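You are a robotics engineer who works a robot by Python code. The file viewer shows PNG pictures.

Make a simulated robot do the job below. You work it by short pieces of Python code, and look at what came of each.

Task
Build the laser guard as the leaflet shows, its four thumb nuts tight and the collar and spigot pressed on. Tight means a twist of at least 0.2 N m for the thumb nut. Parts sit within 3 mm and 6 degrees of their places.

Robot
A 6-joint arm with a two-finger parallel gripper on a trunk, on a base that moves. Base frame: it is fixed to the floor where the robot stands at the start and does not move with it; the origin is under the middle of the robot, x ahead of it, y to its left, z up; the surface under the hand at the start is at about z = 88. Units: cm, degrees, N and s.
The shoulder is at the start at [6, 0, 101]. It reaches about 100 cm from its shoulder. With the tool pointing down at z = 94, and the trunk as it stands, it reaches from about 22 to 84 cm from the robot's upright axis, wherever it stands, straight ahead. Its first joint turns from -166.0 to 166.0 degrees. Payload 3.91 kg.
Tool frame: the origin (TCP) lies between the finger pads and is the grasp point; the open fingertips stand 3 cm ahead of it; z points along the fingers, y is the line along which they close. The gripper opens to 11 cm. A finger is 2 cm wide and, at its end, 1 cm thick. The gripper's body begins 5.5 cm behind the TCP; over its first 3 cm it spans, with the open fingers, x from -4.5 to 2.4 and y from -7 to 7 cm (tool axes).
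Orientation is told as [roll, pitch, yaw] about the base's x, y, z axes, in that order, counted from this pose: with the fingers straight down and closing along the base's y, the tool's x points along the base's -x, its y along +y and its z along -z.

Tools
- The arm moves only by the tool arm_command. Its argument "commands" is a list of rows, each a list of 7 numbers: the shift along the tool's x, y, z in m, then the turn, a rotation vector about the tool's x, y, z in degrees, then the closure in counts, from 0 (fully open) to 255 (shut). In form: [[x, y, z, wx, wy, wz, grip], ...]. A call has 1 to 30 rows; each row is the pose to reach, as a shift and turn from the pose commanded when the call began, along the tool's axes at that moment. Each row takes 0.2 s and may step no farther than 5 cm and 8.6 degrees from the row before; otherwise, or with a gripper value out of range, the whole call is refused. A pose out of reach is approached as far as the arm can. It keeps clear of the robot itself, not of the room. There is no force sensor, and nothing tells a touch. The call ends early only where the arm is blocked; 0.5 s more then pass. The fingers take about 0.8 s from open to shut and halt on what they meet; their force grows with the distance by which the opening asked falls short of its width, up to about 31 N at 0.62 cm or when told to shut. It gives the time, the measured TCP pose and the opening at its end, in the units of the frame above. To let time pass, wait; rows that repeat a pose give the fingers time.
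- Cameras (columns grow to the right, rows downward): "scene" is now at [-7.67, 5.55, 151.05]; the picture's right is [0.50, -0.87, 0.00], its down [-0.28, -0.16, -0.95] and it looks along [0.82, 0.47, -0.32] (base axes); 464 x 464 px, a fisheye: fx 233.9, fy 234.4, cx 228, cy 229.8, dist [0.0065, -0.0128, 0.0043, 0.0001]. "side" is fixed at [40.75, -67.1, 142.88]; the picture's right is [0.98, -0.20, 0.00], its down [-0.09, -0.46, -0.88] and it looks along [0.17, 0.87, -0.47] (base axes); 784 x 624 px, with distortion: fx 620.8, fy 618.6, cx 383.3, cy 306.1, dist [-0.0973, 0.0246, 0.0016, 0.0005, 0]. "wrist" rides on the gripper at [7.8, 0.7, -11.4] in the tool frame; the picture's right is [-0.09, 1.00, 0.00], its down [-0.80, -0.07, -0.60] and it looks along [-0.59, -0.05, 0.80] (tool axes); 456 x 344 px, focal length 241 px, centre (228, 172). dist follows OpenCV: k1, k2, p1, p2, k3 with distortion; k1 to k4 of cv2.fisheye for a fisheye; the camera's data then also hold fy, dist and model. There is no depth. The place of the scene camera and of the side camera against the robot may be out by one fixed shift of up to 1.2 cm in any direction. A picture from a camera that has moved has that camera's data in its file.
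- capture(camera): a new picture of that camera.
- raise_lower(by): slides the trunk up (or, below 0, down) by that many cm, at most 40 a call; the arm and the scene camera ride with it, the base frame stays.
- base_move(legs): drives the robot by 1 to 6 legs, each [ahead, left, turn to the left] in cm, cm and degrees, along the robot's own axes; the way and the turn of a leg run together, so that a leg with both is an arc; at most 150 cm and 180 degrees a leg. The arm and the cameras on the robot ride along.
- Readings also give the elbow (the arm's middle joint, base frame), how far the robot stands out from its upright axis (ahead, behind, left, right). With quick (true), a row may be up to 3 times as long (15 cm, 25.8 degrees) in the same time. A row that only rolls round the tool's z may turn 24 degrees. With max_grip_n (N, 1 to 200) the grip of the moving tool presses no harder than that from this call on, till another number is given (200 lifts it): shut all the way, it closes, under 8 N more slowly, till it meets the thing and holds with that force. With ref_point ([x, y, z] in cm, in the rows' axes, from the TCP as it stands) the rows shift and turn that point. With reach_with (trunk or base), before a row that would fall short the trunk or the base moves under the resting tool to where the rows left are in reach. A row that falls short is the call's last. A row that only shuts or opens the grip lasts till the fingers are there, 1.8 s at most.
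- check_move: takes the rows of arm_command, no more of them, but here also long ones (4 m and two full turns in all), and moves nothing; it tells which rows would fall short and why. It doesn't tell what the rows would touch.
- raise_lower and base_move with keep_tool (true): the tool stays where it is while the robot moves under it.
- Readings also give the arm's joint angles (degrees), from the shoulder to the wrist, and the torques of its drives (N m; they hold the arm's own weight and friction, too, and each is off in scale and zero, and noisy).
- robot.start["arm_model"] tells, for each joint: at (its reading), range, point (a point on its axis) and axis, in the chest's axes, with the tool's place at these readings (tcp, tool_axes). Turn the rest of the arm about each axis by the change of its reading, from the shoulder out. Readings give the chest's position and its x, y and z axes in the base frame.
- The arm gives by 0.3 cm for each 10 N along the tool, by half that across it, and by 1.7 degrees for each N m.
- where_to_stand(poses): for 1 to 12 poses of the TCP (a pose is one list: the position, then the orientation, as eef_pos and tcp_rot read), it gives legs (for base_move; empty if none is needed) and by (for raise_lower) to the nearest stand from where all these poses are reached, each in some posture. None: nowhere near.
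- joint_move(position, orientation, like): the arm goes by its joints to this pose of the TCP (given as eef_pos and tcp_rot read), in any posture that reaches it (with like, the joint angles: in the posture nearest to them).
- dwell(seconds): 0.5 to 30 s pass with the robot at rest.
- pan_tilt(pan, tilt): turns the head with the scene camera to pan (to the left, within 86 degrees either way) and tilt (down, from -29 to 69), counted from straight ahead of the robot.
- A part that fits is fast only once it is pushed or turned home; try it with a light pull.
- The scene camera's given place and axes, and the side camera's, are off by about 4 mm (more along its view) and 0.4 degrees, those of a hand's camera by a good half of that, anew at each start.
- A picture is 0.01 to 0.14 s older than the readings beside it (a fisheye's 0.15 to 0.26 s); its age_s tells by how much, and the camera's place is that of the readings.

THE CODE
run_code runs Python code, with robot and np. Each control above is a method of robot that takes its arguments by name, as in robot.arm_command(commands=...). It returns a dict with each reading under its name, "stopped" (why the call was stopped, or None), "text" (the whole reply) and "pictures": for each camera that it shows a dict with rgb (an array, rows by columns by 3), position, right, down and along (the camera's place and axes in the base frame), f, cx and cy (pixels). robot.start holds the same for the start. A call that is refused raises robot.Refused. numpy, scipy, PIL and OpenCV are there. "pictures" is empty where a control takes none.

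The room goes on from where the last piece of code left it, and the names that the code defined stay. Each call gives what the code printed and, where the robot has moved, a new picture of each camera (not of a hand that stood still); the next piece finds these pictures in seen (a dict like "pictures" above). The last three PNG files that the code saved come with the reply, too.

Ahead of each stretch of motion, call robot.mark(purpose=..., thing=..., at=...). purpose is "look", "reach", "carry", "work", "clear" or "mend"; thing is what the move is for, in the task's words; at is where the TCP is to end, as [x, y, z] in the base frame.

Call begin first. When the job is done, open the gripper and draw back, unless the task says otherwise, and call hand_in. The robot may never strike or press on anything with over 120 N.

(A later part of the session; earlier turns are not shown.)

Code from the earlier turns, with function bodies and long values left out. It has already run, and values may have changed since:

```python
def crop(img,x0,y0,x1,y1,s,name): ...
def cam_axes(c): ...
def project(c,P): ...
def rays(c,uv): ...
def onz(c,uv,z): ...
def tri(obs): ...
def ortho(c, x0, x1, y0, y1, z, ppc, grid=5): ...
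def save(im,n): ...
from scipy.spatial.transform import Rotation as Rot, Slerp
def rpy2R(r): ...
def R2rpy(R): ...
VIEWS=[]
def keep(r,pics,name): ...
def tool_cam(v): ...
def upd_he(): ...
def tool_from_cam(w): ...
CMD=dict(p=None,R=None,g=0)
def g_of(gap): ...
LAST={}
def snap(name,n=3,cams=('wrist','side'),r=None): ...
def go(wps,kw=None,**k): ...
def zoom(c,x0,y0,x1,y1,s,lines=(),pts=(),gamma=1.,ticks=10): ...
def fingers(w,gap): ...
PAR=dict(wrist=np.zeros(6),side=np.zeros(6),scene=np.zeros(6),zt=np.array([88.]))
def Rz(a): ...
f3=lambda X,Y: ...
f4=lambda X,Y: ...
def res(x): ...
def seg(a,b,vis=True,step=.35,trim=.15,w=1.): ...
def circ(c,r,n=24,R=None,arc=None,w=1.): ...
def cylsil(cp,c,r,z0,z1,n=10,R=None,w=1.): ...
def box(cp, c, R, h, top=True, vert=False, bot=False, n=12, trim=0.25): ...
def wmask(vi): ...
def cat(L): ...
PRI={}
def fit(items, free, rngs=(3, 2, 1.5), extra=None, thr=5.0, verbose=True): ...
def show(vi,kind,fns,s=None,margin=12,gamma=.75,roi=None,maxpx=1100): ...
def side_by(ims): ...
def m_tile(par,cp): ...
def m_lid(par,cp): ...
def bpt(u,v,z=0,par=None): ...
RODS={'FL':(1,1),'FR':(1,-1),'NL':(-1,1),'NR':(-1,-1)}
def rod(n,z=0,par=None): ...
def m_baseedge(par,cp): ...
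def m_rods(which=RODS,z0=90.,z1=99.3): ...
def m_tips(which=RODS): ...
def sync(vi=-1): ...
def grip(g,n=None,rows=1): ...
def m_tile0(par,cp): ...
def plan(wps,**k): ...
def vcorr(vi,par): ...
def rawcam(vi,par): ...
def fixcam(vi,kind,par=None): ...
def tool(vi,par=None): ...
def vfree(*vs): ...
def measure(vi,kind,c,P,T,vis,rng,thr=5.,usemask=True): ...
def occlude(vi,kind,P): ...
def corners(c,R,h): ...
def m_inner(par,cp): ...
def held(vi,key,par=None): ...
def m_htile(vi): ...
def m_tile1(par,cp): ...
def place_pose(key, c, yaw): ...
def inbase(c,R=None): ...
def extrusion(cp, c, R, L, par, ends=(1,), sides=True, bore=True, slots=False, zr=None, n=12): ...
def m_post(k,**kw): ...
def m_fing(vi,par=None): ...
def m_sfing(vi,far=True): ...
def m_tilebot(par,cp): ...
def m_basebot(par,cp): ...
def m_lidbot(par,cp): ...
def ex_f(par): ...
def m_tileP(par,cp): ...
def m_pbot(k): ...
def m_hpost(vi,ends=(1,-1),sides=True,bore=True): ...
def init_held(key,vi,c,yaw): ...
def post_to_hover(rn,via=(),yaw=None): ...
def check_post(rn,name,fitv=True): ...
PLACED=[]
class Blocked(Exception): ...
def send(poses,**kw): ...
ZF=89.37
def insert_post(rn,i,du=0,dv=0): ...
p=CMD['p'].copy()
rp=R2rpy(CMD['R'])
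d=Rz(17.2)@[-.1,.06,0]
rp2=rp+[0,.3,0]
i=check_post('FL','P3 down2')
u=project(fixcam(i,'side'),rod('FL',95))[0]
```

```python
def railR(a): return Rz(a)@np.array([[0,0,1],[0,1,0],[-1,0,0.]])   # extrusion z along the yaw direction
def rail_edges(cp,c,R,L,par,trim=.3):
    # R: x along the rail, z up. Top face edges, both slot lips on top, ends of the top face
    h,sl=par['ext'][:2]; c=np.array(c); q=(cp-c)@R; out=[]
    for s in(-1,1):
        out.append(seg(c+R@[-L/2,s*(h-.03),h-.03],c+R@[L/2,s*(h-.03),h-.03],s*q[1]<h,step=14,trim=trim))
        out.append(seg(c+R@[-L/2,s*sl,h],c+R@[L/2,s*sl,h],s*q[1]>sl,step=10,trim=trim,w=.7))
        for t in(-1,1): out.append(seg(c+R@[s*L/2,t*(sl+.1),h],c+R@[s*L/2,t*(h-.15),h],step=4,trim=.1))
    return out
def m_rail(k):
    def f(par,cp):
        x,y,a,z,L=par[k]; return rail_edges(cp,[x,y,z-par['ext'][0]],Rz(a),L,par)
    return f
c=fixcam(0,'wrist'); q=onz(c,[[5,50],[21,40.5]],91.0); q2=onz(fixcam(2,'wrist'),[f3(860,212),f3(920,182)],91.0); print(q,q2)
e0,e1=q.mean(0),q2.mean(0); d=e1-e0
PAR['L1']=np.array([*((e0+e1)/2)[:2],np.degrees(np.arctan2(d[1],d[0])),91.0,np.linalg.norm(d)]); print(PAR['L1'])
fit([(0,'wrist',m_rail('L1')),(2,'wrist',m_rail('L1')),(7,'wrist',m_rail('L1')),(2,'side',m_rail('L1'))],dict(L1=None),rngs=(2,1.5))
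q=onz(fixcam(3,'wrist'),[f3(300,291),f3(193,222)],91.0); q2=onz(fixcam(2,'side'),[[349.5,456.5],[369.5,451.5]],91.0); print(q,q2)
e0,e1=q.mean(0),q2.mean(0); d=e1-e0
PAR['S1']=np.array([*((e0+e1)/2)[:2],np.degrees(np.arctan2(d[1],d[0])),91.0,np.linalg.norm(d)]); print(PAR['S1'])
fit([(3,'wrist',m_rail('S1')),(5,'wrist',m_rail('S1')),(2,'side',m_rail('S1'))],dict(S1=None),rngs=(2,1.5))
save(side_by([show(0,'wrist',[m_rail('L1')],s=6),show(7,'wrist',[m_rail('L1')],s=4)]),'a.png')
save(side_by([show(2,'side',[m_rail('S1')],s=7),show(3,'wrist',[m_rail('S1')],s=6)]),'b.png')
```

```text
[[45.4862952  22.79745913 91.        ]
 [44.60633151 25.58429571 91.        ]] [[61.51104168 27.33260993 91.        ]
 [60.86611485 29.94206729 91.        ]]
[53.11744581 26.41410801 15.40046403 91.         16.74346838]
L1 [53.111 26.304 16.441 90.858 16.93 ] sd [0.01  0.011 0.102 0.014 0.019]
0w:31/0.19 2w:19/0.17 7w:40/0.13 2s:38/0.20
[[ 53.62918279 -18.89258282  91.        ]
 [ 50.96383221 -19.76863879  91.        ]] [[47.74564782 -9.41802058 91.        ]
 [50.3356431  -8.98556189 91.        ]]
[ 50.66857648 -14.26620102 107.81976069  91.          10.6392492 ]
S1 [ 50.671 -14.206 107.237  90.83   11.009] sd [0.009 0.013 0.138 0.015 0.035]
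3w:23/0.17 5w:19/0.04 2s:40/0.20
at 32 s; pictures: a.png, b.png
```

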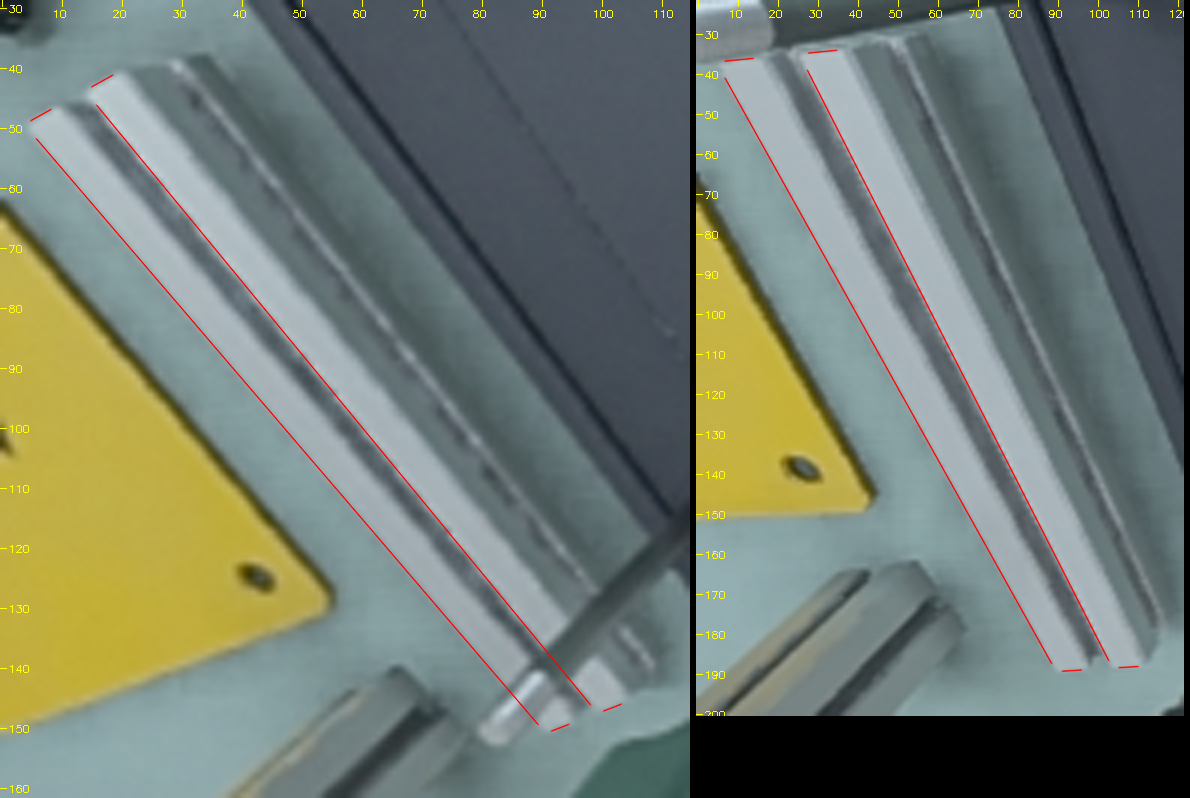

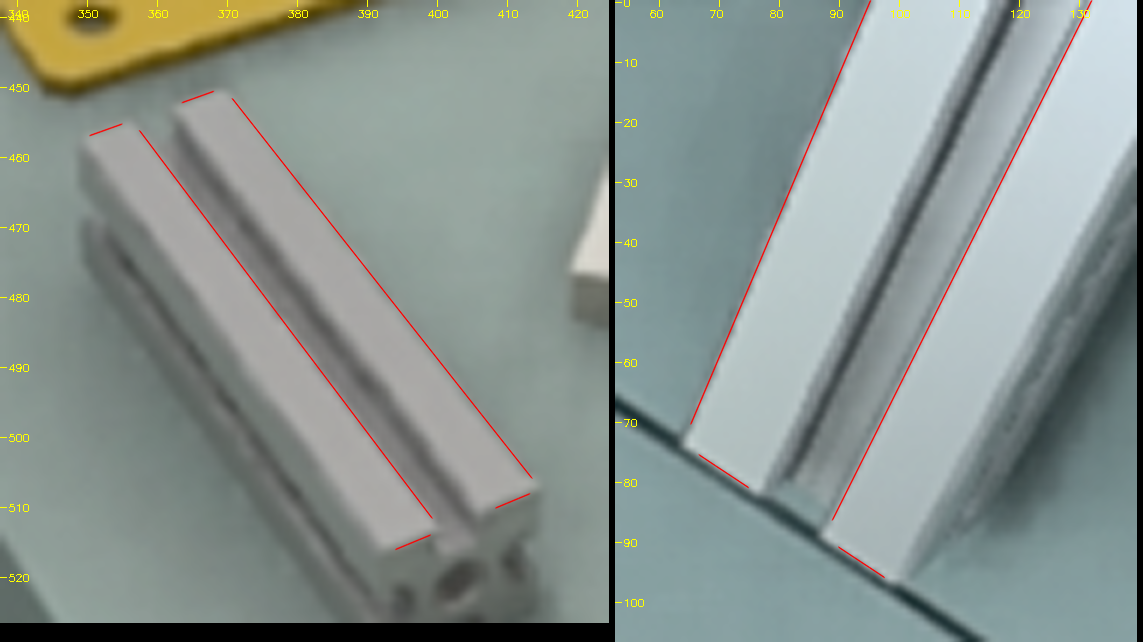

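```python
p=CMD['p'].copy(); rp=R2rpy(CMD['R']); d=Rz(17.2)@[.15,.13,0]
send([(p+[0,0,.22],CMD['R'],255),(p+[0,0,.24]+d*.6,CMD['R'],255),(p+[0,0,.24]+d,CMD['R'],255),(p+[0,0,.2]+d,CMD['R'],255)])
i=check_post('FL','P3 nudged')
print('top z',held(i,'h_post')[0][2])
u=project(fixcam(i,'side'),rod('FL',95))[0]
save(side_by([show(i,'side',[m_hpost(i),m_inner],roi=(u[0]-25,u[1]-45,u[0]+25,u[1]+40),s=10,gamma=.6),zoom(fixcam(i,'wrist'),180,50,270,135,10,gamma=.6)]),'b.png')
```

```text
t 32.9 eef [49.66, 53.4, 100.79] [-0.1, -0.5, 17.3] gap 2.97 q [-64.7, 40.8, 0.0, 66.4, -0.5, 72.4, 47.7] tq [0.51, -21.4, -0.85, -7.71, -0.68, 0.58, -0.33]
view 17 P3 nudged tool [ 49.63  53.29 100.77] [-0.2  -0.49 17.28] | cmd [ 49.68  53.47 100.58] [ 0.08 -0.47 17.32] | err [-0.06 -0.19  0.19] gap 2.97
h_post [ 0.255 -0.002  0.107  0.024  0.262 -0.004] sd [0.028 0.01  0.045 0.103 0.123 0.315]
17w:43/0.08
v17 [0.02  0.048 0.014 0.011 0.006 0.06 ] sd [0.026 0.026 0.022 0.06  0.062 0.046]
17w:29/0.11 17w:55/0.11 17w:14/1.05 17w:27/0.08
bottom - rod tip (u,v,z) [ -0.125  -0.001 -11.943] angles [-0.21 -0.22  0.11]
top z 100.67030521523989
at 33 s; pictures: scene, wrist, side, a.png, b.png
```

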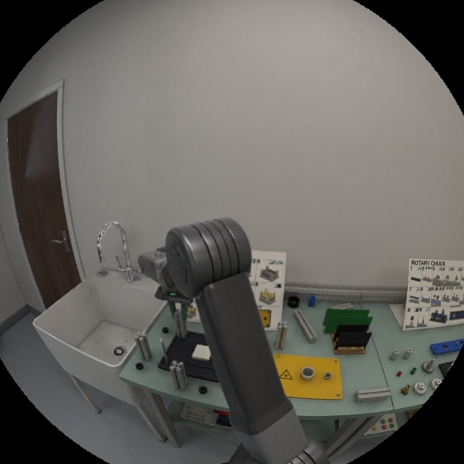

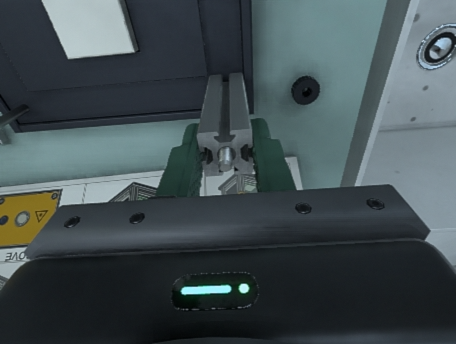

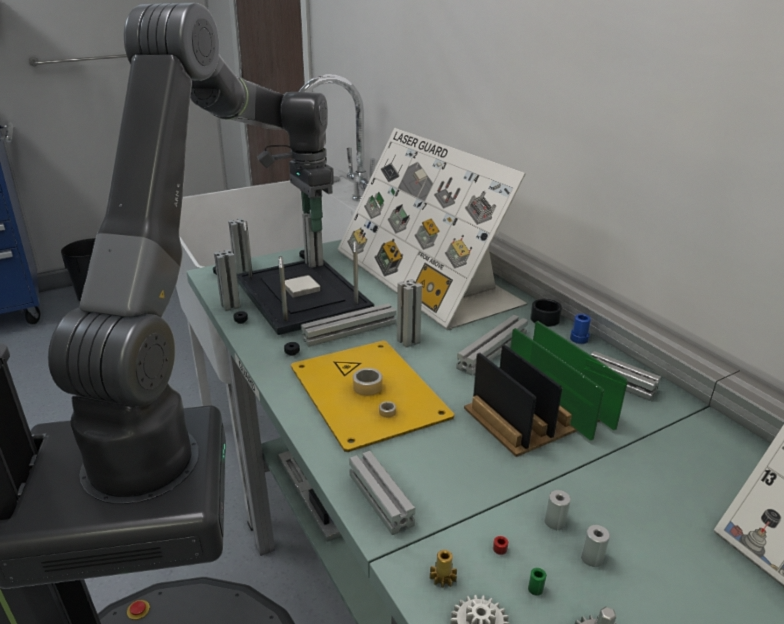

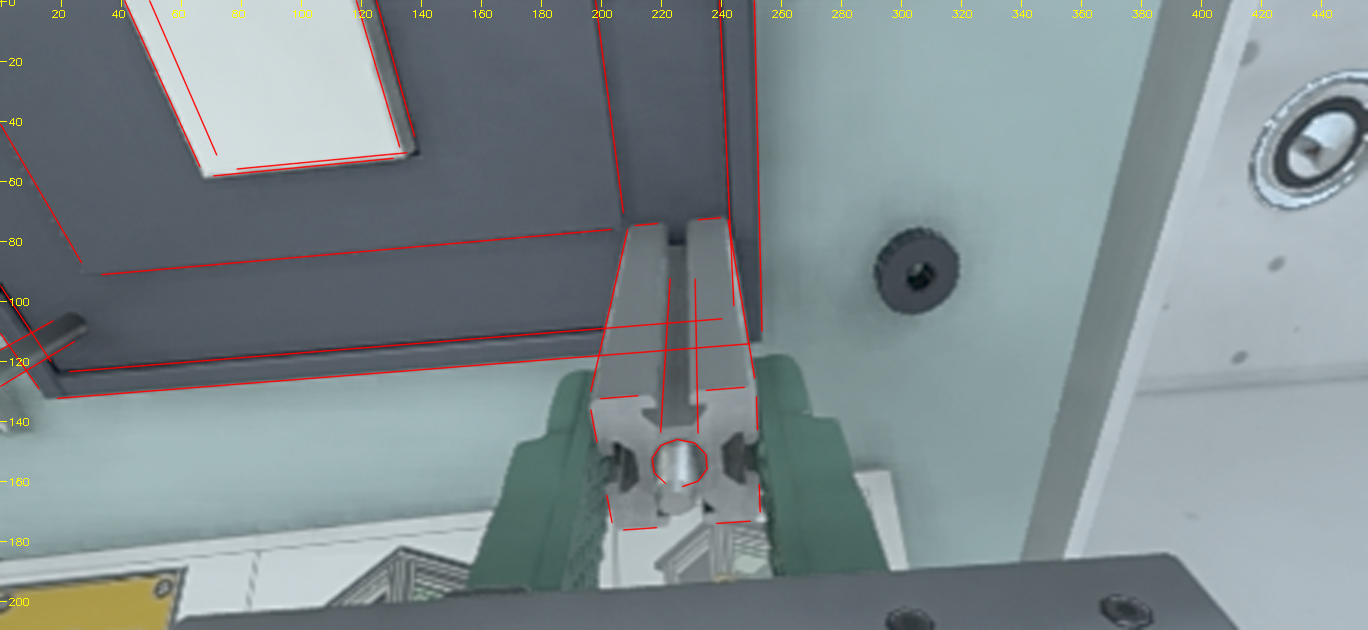

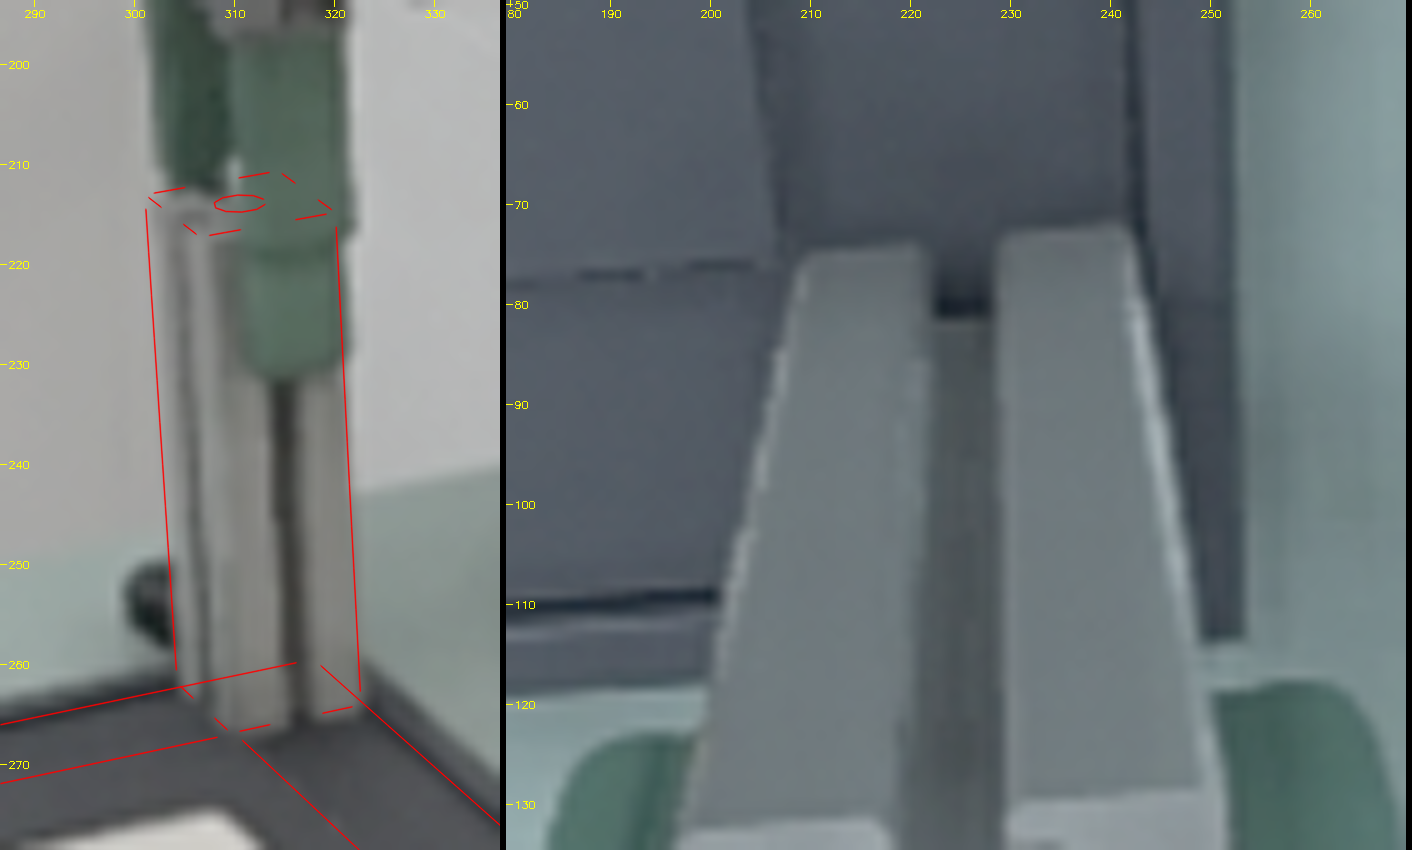

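```python
robot.mark(purpose='clear',thing='post',at=list(rod('FL',105.5).round(1)))
p=CMD['p'].copy()
send([(p+[0,0,-.12],CMD['R'],255),(p+[0,0,-.12],CMD['R'],g_of(5.5)),(p+[0,0,-.12],CMD['R'],g_of(5.5))])
i=snap('P3 released')
PAR['FL']=np.array([*rod('FL')[:2],17.2,100.5]); PLACED=['FL']
def check_base(i,rngs=(2.5,1.5)):
    L=PAR['ext'][3]
    for n in PLACED: occlude(i,'wrist',corners(rod(n,89.5+L/2),Rz(PAR['base'][2]),[1.5,1.5,L/2]))
    its=[(i,'wrist',m_baseedge),(i,'wrist',m_inner),(i,'wrist',m_tileP)]
    if len(PLACED)<4: its.append((i,'wrist',m_rods([n for n in RODS if n not in PLACED])))
    fit(its,vfree(i),rngs=rngs)
def report_post(n): print(n,'off the rod',(inbase([*PAR[n][:2],PAR[n][3]])-inbase(rod(n))).round(3),'yaw',round(PAR[n][2]-PAR['base'][2],2))
check_base(i)
fit([(i,'wrist',m_post('FL',ends=(1,-1)))],dict(FL=None),thr=2.5,rngs=(2,1.5)); report_post('FL')
save(show(i,'wrist',[m_post('FL',ends=(1,-1)),m_tips(['FL'])],margin=25,gamma=.6),'a.png')
```

```text
t 34.0 eef [49.57, 53.38, 100.68] [-0.1, -0.5, 17.3] gap 5.49 q [-64.8, 41.0, 0.0, 66.3, -0.4, 72.4, 47.7] tq [2.42, -20.05, -0.63, -7.04, -1.05, 0.59, -0.32]
view 18 P3 released tool [ 49.54  53.36 100.7 ] [-0.12 -0.49 17.23] | cmd [ 49.68  53.47 100.46] [ 0.08 -0.47 17.32] | err [-0.15 -0.11  0.24] gap 5.49
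v18 [ 0.054  0.002  0.012  0.006 -0.02   0.111] sd [0.026 0.026 0.021 0.06  0.062 0.045]
18w:30/0.06 18w:53/0.11 18w:27/0.09 18w:5/0.92
FL [ 49.462  53.206  17.028 100.5  ] sd [0.016 0.006 0.266 0.029]
18w:60/0.12
FL off the rod [ -0.13   -0.037 100.5  ] yaw -0.21
at 34 s; pictures: scene, wrist, side, a.png
```

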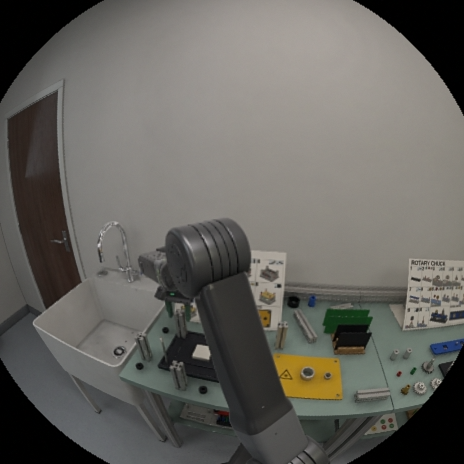

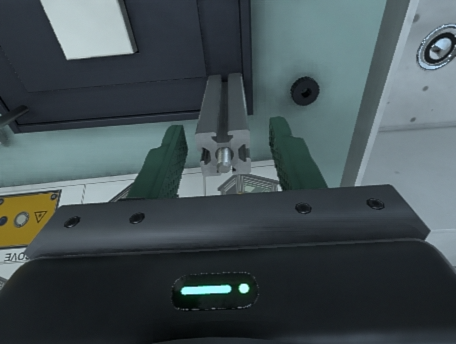

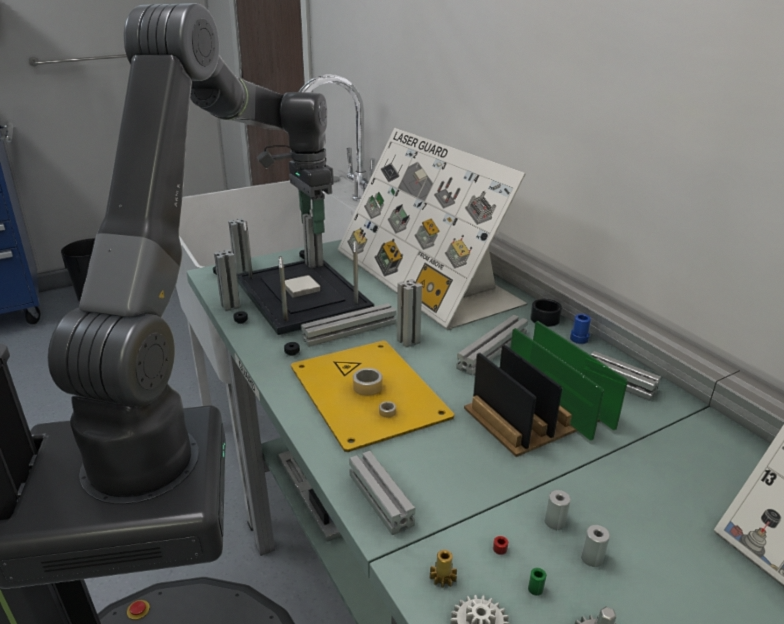

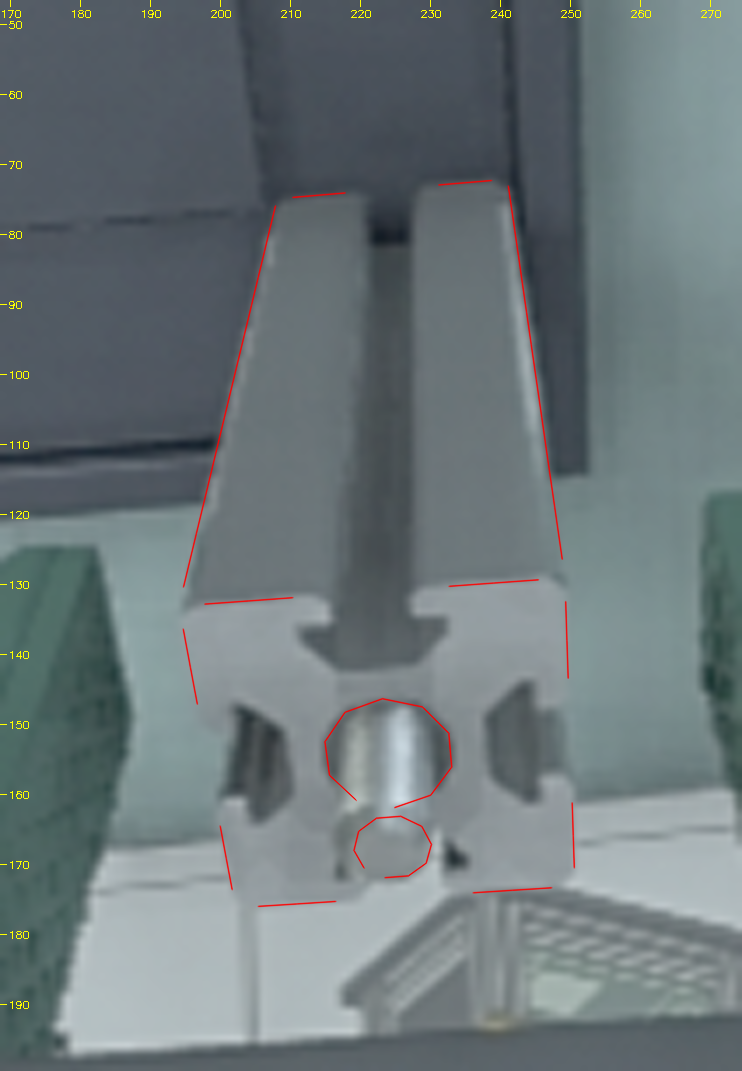

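```python
def grab_post(k,name):
    P=PAR[k].copy()
    i=snap(name+' around',n=2)
    fit([(i,'wrist',m_post(k,sides=False))],{k:[0,1,2]},thr=2.5,rngs=(4,2,1.5))
    q=(np.array([*PAR[k][:2],PAR[k][3]])-tool(i)[0])@tool(i)[1]; print('post in the tool',q.round(2),'yaw',PAR[k][2]-R2rpy(tool(i)[1])[2])
    save(show(i,'wrist',[m_post(k)],margin=30),'a.png')
    return i,q
def close_post(k,name):
    grip(255)
    i=snap(name+' gripped'); P=PAR[k]
    init_held('h_post',i,[P[0],P[1],P[3]],P[2]); PAR['h_post'][[1,3,5]]=0
    PRI['h_post']=(PAR['h_post'].copy(),np.array([.5,.05,.1,.3,.6,.4]))
    fit([(i,'wrist',m_hpost(i))],dict(h_post=None),thr=2.5,rngs=(3,2,1.5))
    save(show(i,'wrist',[m_hpost(i)],margin=30),'c.png')
    return i
sync(18); p=CMD['p'].copy(); P=PAR['P2']; P[3]=98.92
# the height from the known length gives the place
fit([(11,'wrist',m_post('P2',sides=False)),(12,'wrist',m_post('P2',sides=False))],dict(P2=[0,1,2])); P=PAR['P2']
robot.mark(purpose='reach',thing='post',at=[P[0],P[1],99.0])
go([(p+[0,0,6],None,None,12),([P[0],P[1],106],P[2],g_of(6)),([P[0],P[1],99.0],P[2],None,9)],blend=[1.5,2.5])
i,q=grab_post('P2','P2')
```

```text
P2 [34.31  56.998 16.813 98.92 ] sd [0.007 0.006 0.354]
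11w:24/0.21 12w:20/0.64
t 36.7 eef [34.22, 57.0, 98.79] [0.0, 0.0, 16.6] gap 5.97 q [-80.7, 38.7, 0.0, 73.5, 0.1, 67.7, 64.0] tq [2.28, -19.02, -0.66, -6.55, -0.98, 0.59, -0.34]
view 19 P2 around tool [34.35 56.97 98.82] [-0.03  0.03 16.79] | cmd [34.31 57.   99.  ] [ 0.    0.   16.81] | err [ 0.04 -0.02 -0.18] gap 5.97
P2 [34.332 57.026 16.541 98.92 ] sd [0.009 0.007 0.407]
19w:32/0.23
post in the tool [ 0.    0.06 -0.1 ] yaw -0.24628744739505493
at 37 s; pictures: scene, wrist, side, a.png
```

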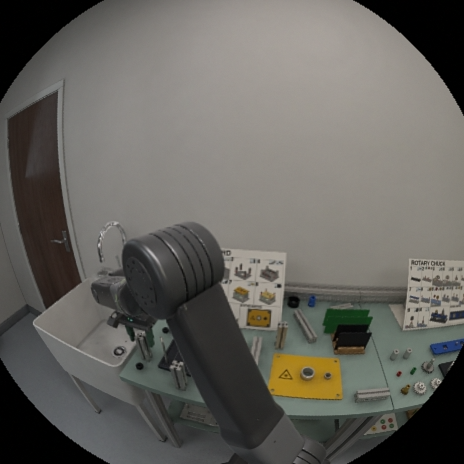

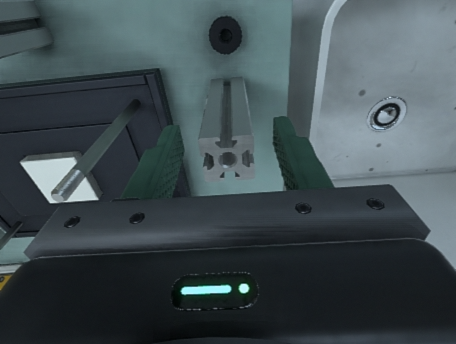

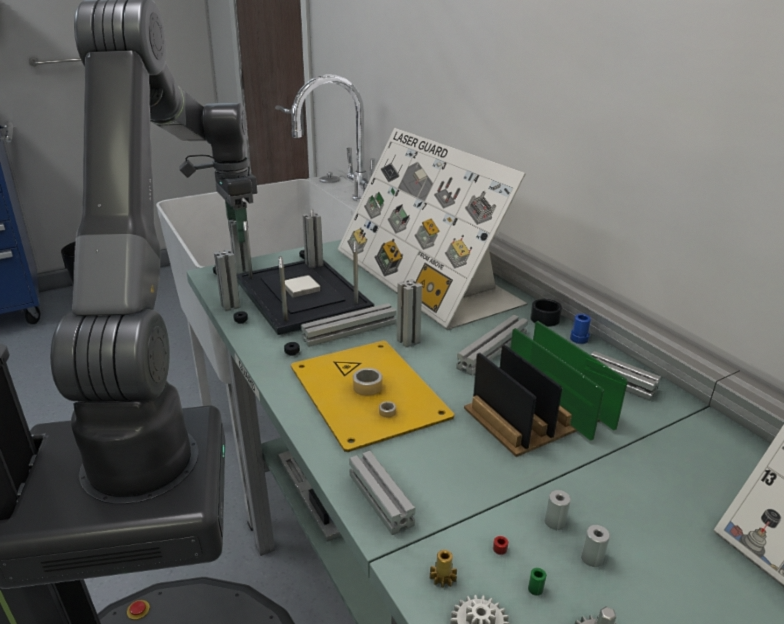

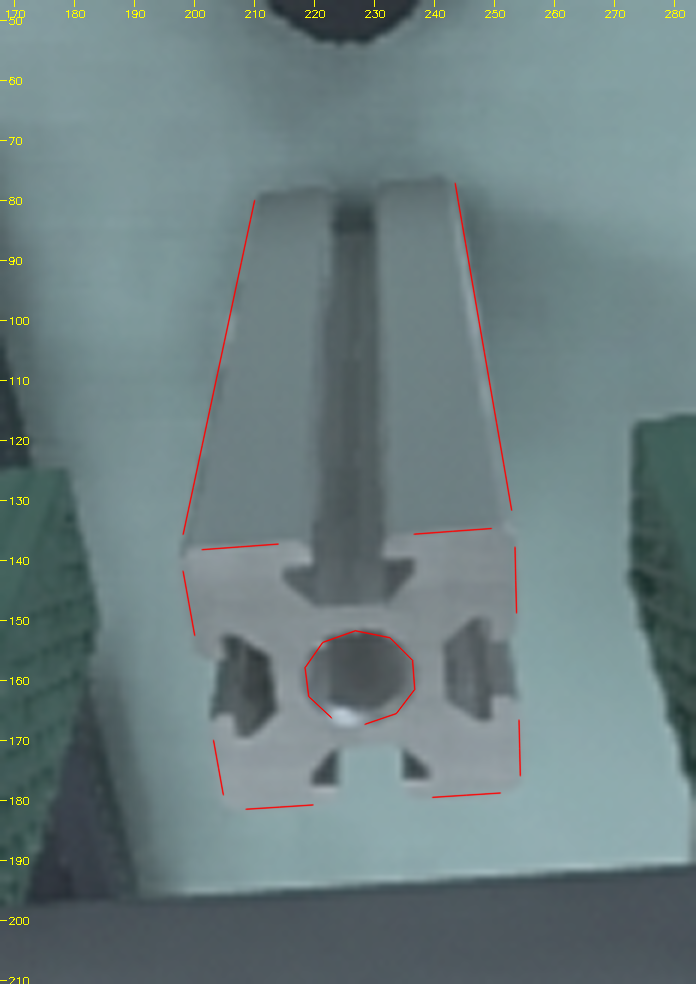

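```python
def check_post(rn,name):
    i=snap(name)
    fit([(i,'wrist',m_hpost(i))],dict(h_post=None),thr=2.5,rngs=(2,1.5))
    c_,R_=held(i,'h_post'); L=PAR['ext'][3]; cs=corners(c_-R_[:,2]*L/2,R_,[1.5,1.5,L/2]); occlude(i,'wrist',cs)
    check_base(i)
    c_,R_=held(i,'h_post'); bot=c_-R_[:,2]*L
    e=inbase(bot,R_); r_=inbase(rod(rn,PAR['base'][9])); print('bottom - rod tip (u,v,z)',(e[0]-r_).round(3),'angles',e[1],'top z',c_[2].round(2))
    save(show(i,'wrist',[m_hpost(i),m_baseedge,m_inner,m_rods(),m_tileP],gamma=.6,roi=(0,0,456,210),s=3),'a.png')
    u=project(fixcam(i,'side'),bot+[0,0,2])[0]
    save(side_by([show(i,'side',[m_hpost(i),m_rods([rn]),m_tips([rn])],roi=(u[0]-25,u[1]-45,u[0]+25,u[1]+35),s=9),zoom(fixcam(i,'wrist'),180,50,270,135,9,gamma=.6)]),'b.png')
    return i
close_post('P2','P2')
post_to_hover('NL',via=[([34.6,55.8,111],17,None)])
i=check_post('NL','P2 over rod')
```

```text
t 38.1 eef [34.24, 56.97, 98.89] [-0.1, 0.1, 16.6] gap 2.98 q [-80.7, 38.7, 0.0, 73.4, 0.0, 67.9, 64.0] tq [2.66, -17.57, -0.64, -5.86, -1.03, 0.59, -0.33]
view 20 P2 gripped tool [34.35 56.86 98.83] [-0.21  0.06 16.8 ] | cmd [34.31 57.   99.  ] [ 0.    0.   16.81] | err [ 0.04 -0.13 -0.17] gap 2.98
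h_post [ 0.022 -0.01  -0.069 -0.235  0.002  0.109] sd [0.03  0.011 0.043 0.116 0.131 0.318]
20w:43/0.15
t 40.2 eef [36.08, 49.19, 113.02] [-0.2, 0.0, 17.2] gap 2.98 q [-77.0, 23.3, 0.0, 73.0, 0.0, 83.7, 59.9] tq [2.15, -15.01, -1.0, -8.25, -1.25, 0.54, -0.37]
view 21 P2 over rod tool [ 36.21  49.2  112.97] [-0.1  -0.06 17.25] | cmd [ 36.23  49.15 113.14] [-0.24 -0.   17.35] | err [-0.02  0.05 -0.17] gap 2.98
h_post [ 0.01   0.001 -0.076 -0.159  0.082 -0.095] sd [0.032 0.014 0.047 0.125 0.141 0.336]
21w:41/0.14
v21 [-0.07  -0.     0.006  0.011  0.013 -0.008] sd [0.033 0.035 0.034 0.052 0.053 0.045]
21w:31/0.12 21w:86/0.17 21w:34/0.16 21w:52/0.23
bottom - rod tip (u,v,z) [-0.07   0.104  0.437] angles [0.07 0.03 0.1 ] top z 113.05
at 40 s; pictures: scene, wrist, side, c.png, a.png, b.png
```

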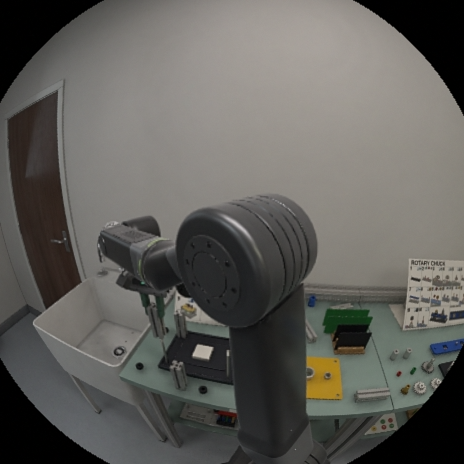

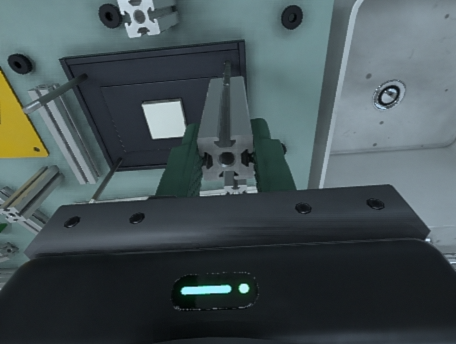

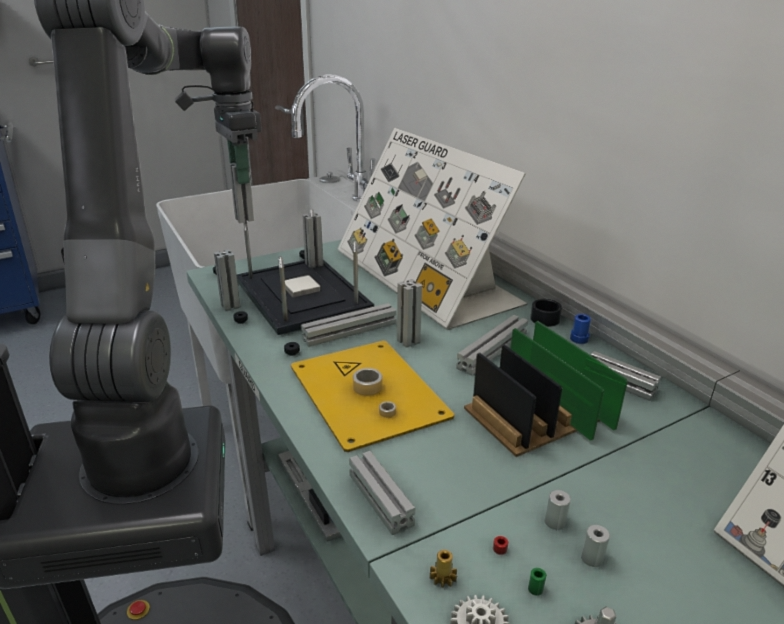

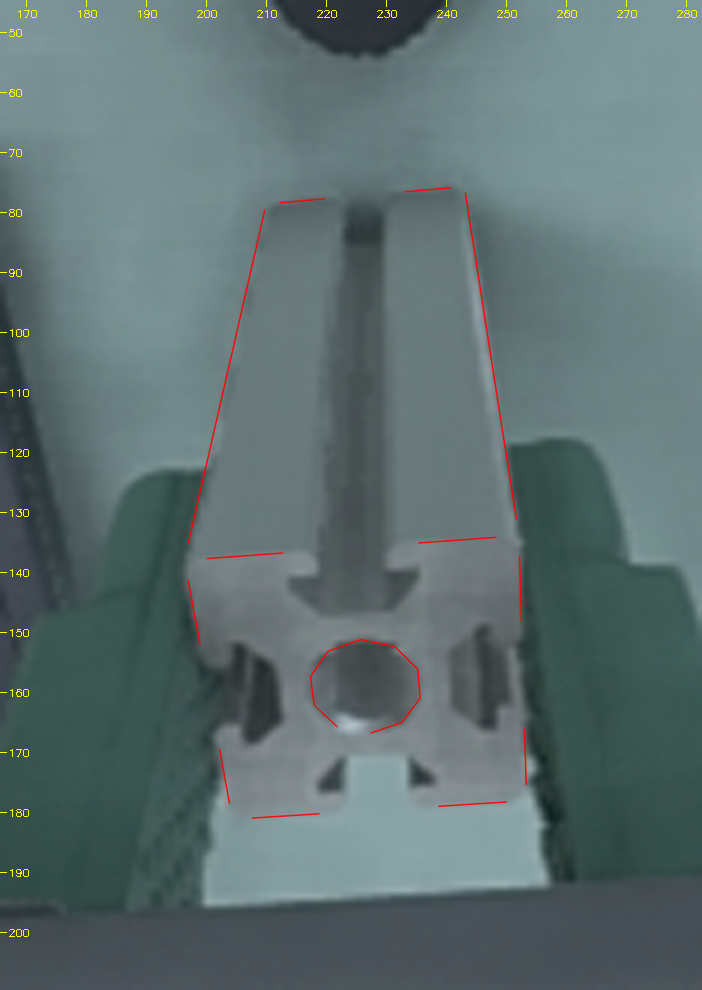

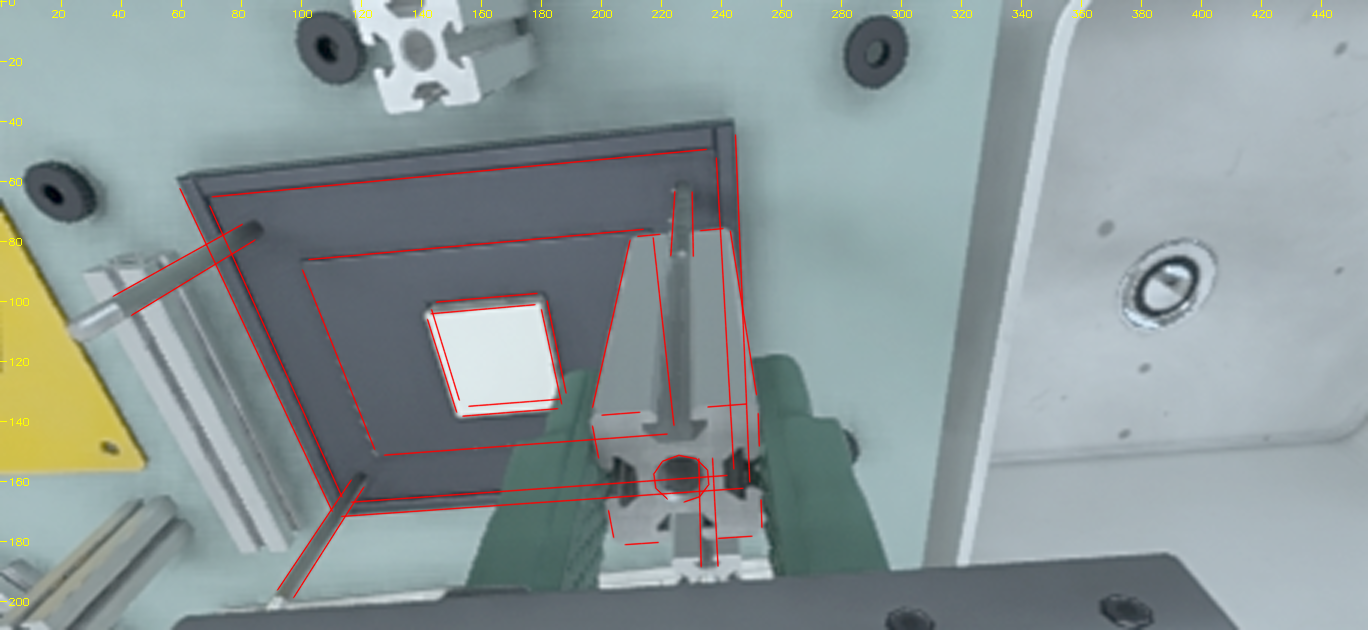

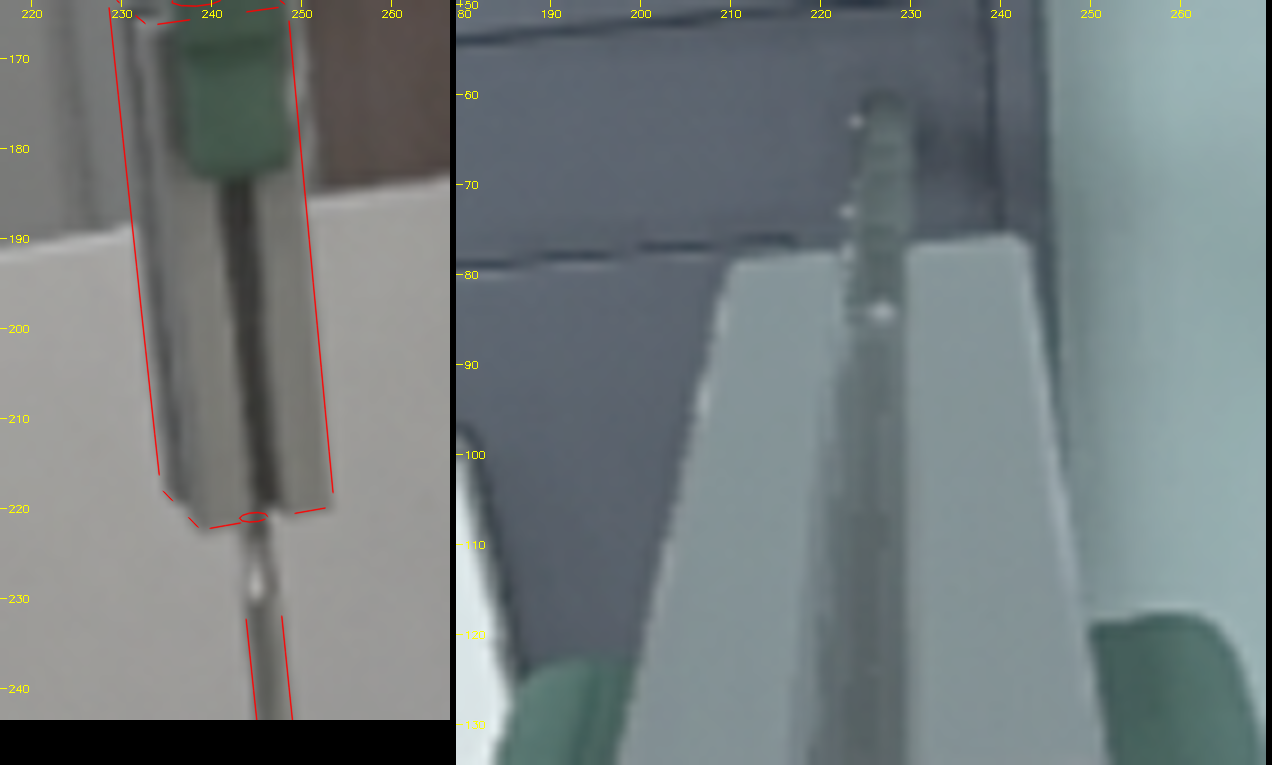

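```python
ZF=89.5
def insert_post(rn,i,du=0,dv=0):
    sync(i); b=PAR['base']; L=PAR['ext'][3]; s=RODS[rn]
    off=Rz(b[2])@[du-.02*s[0],dv-.02*s[1],0]
    tp,rp=place_pose('h_post',rod(rn,b[9]+.3+L)+off,b[2]); end,_=place_pose('h_post',rod(rn,ZF+L-.12)+off,b[2])
    go([(tp,rp,None,2),(tp-[0,0,1.2],rp,None,2.5),(end+[0,0,1.],rp,None,9),(end,rp,None,2)],blend=[.1,.3,.3])
insert_post('NL',21)
i=check_post('NL','P2 down')
```

```text
t 42.8 eef [36.31, 49.11, 100.33] [-0.1, -0.1, 17.2] gap 2.98 q [-76.8, 29.8, 0.0, 85.4, 0.0, 64.7, 59.7] tq [2.05, -14.2, -0.63, -5.56, -0.86, 0.82, -0.31]
view 22 P2 down tool [ 36.31  49.2  100.3 ] [ 0.06 -0.18 17.18] | cmd [ 36.25  49.12 100.3 ] [-0.16 -0.08 17.14] | err [0.05 0.08 0.  ] gap 2.98
h_post [ 0.018  0.005 -0.091 -0.161  0.125  0.025] sd [0.035 0.012 0.046 0.113 0.157 0.32 ]
22w:41/0.15
v22 [ 0.003 -0.095  0.06  -0.148 -0.011 -0.001] sd [0.027 0.026 0.029 0.055 0.064 0.056]
22w:15/0.09 22w:62/0.27 22w:27/0.11 22w:11/0.64
bottom - rod tip (u,v,z) [  0.057  -0.065 -12.16 ] angles [ 0.08 -0.02 -0.09] top z 100.45
at 43 s; pictures: scene, wrist, side, a.png, b.png
```

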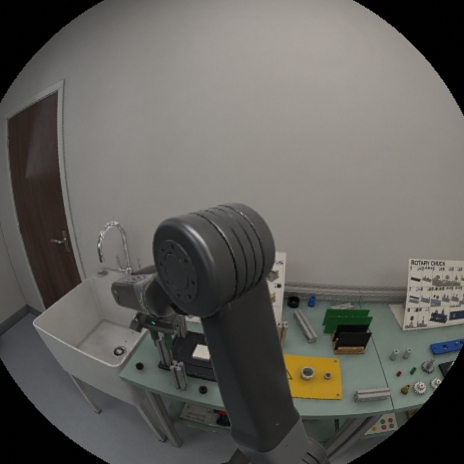

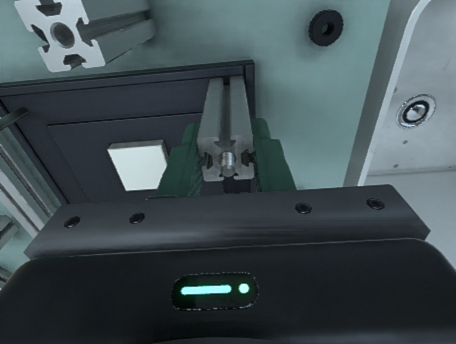

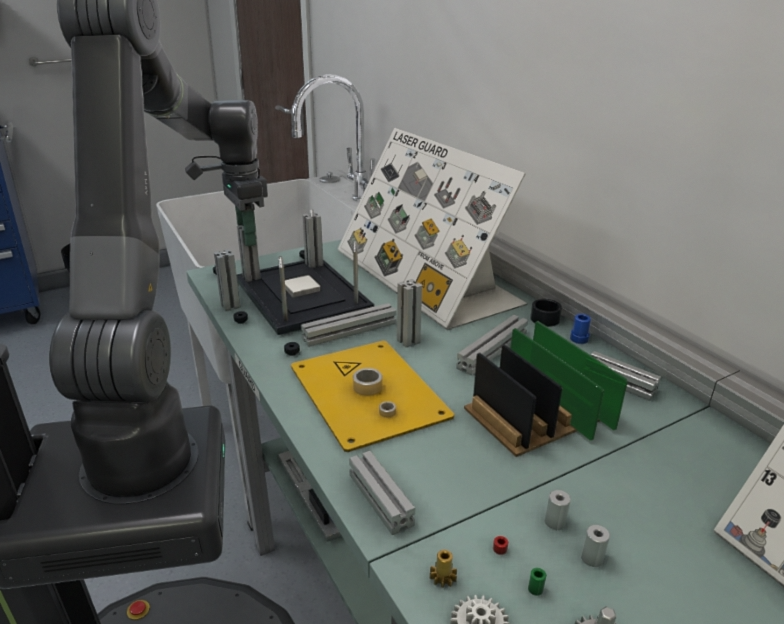

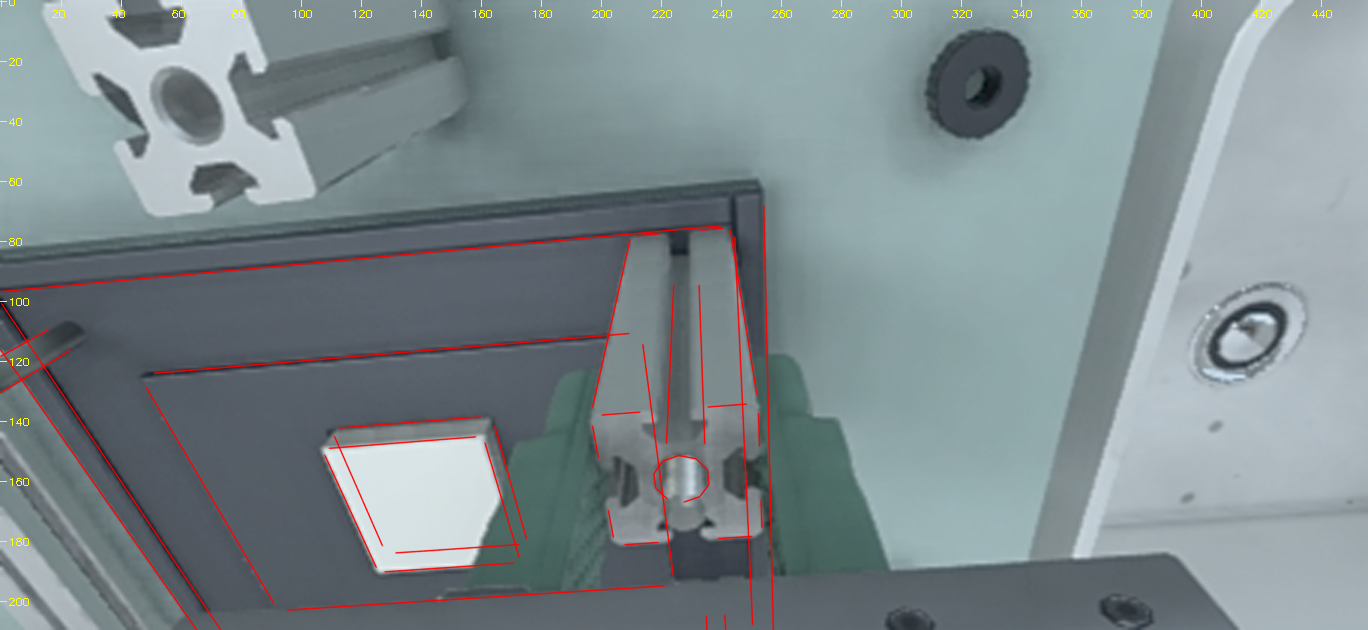

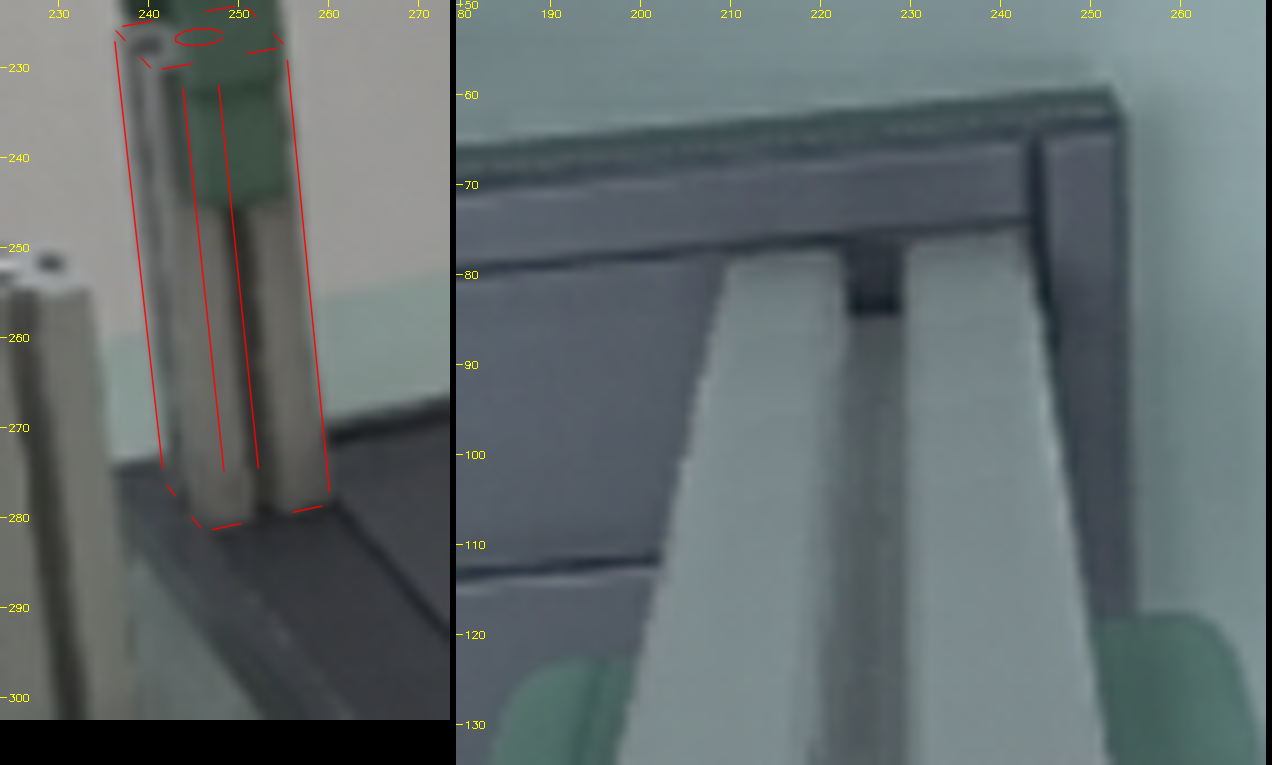

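```python
def corner_release(rn,amt=(.28,.28),dz=0):
    s=RODS[rn]; p=CMD['p'].copy(); d=Rz(17.2)@[amt[0]*s[0],amt[1]*s[1],dz]
    send([(p+d*.5,CMD['R'],255),(p+d,CMD['R'],255),(p+d,CMD['R'],255)])
    robot.mark(purpose='clear',thing='post',at=list(rod(rn,106).round(1)))
    grip(g_of(5.5))
    i=snap(rn+' released'); PAR[rn]=np.array([*rod(rn)[:2],17.2,100.5]); PLACED.append(rn)
    check_base(i)
    fit([(i,'wrist',m_post(rn,ends=(1,-1)))],{rn:None},thr=2.5,rngs=(3,2,1.5)); report_post(rn)
    save(show(i,'wrist',[m_post(rn,ends=(1,-1)),m_tips([rn])],margin=25,gamma=.6),'a.png')
    return i
i=corner_release('NL')
q=onz(fixcam(21,'wrist'),[[139.3,16.2],[128.5,37.5],[160,33]],98.92); d=q[2]-q[1]
PAR['P1']=np.array([q[0,0],q[0,1],np.degrees(np.arctan2(d[1],d[0]))-90,98.92]); print(PAR['P1'])
fit([(21,'wrist',m_post('P1',sides=False)),(22,'wrist',m_post('P1',sides=False))],dict(P1=[0,1,2]))
save(show(22,'wrist',[m_post('P1')],margin=20),'b.png')
```

```text
t 43.5 eef [36.2, 49.15, 100.33] [-0.3, -0.2, 17.4] gap 2.98 q [-77.2, 29.9, 0.0, 85.3, -0.4, 64.9, 60.2] tq [-2.09, -14.76, -0.68, -6.08, 0.14, 0.8, -0.3]
t 44.5 eef [35.97, 49.15, 100.33] [-0.4, -0.2, 17.3] gap 5.47 q [-77.4, 29.9, 0.0, 85.4, -0.3, 64.9, 60.3] tq [2.19, -15.17, -0.7, -6.4, -1.01, 0.6, -0.3]
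view 23 NL released tool [ 35.9   49.05 100.32] [-0.43 -0.15 17.31] | cmd [ 35.9   49.31 100.3 ] [-0.16 -0.08 17.14] | err [-0.   -0.26  0.01] gap 5.47
v23 [-0.016  0.089  0.016  0.008 -0.004  0.052] sd [0.028 0.03  0.03  0.061 0.064 0.06 ]
23w:17/0.07 23w:54/0.22 23w:13/0.23 23w:5/0.47
NL [ 36.139  49.088  17.039 100.485] sd [0.02  0.007 0.304 0.031]
23w:63/0.19
NL off the rod [ -0.087  -0.021 100.485] yaw -0.2
[32.08259198 40.26752998 19.21660225 98.92      ]
P1 [32.11  40.275 18.695 98.92 ] sd [0.005 0.006 0.302]
21w:25/0.21 22w:27/0.15
at 44 s; pictures: scene, wrist, side, a.png, b.png
```

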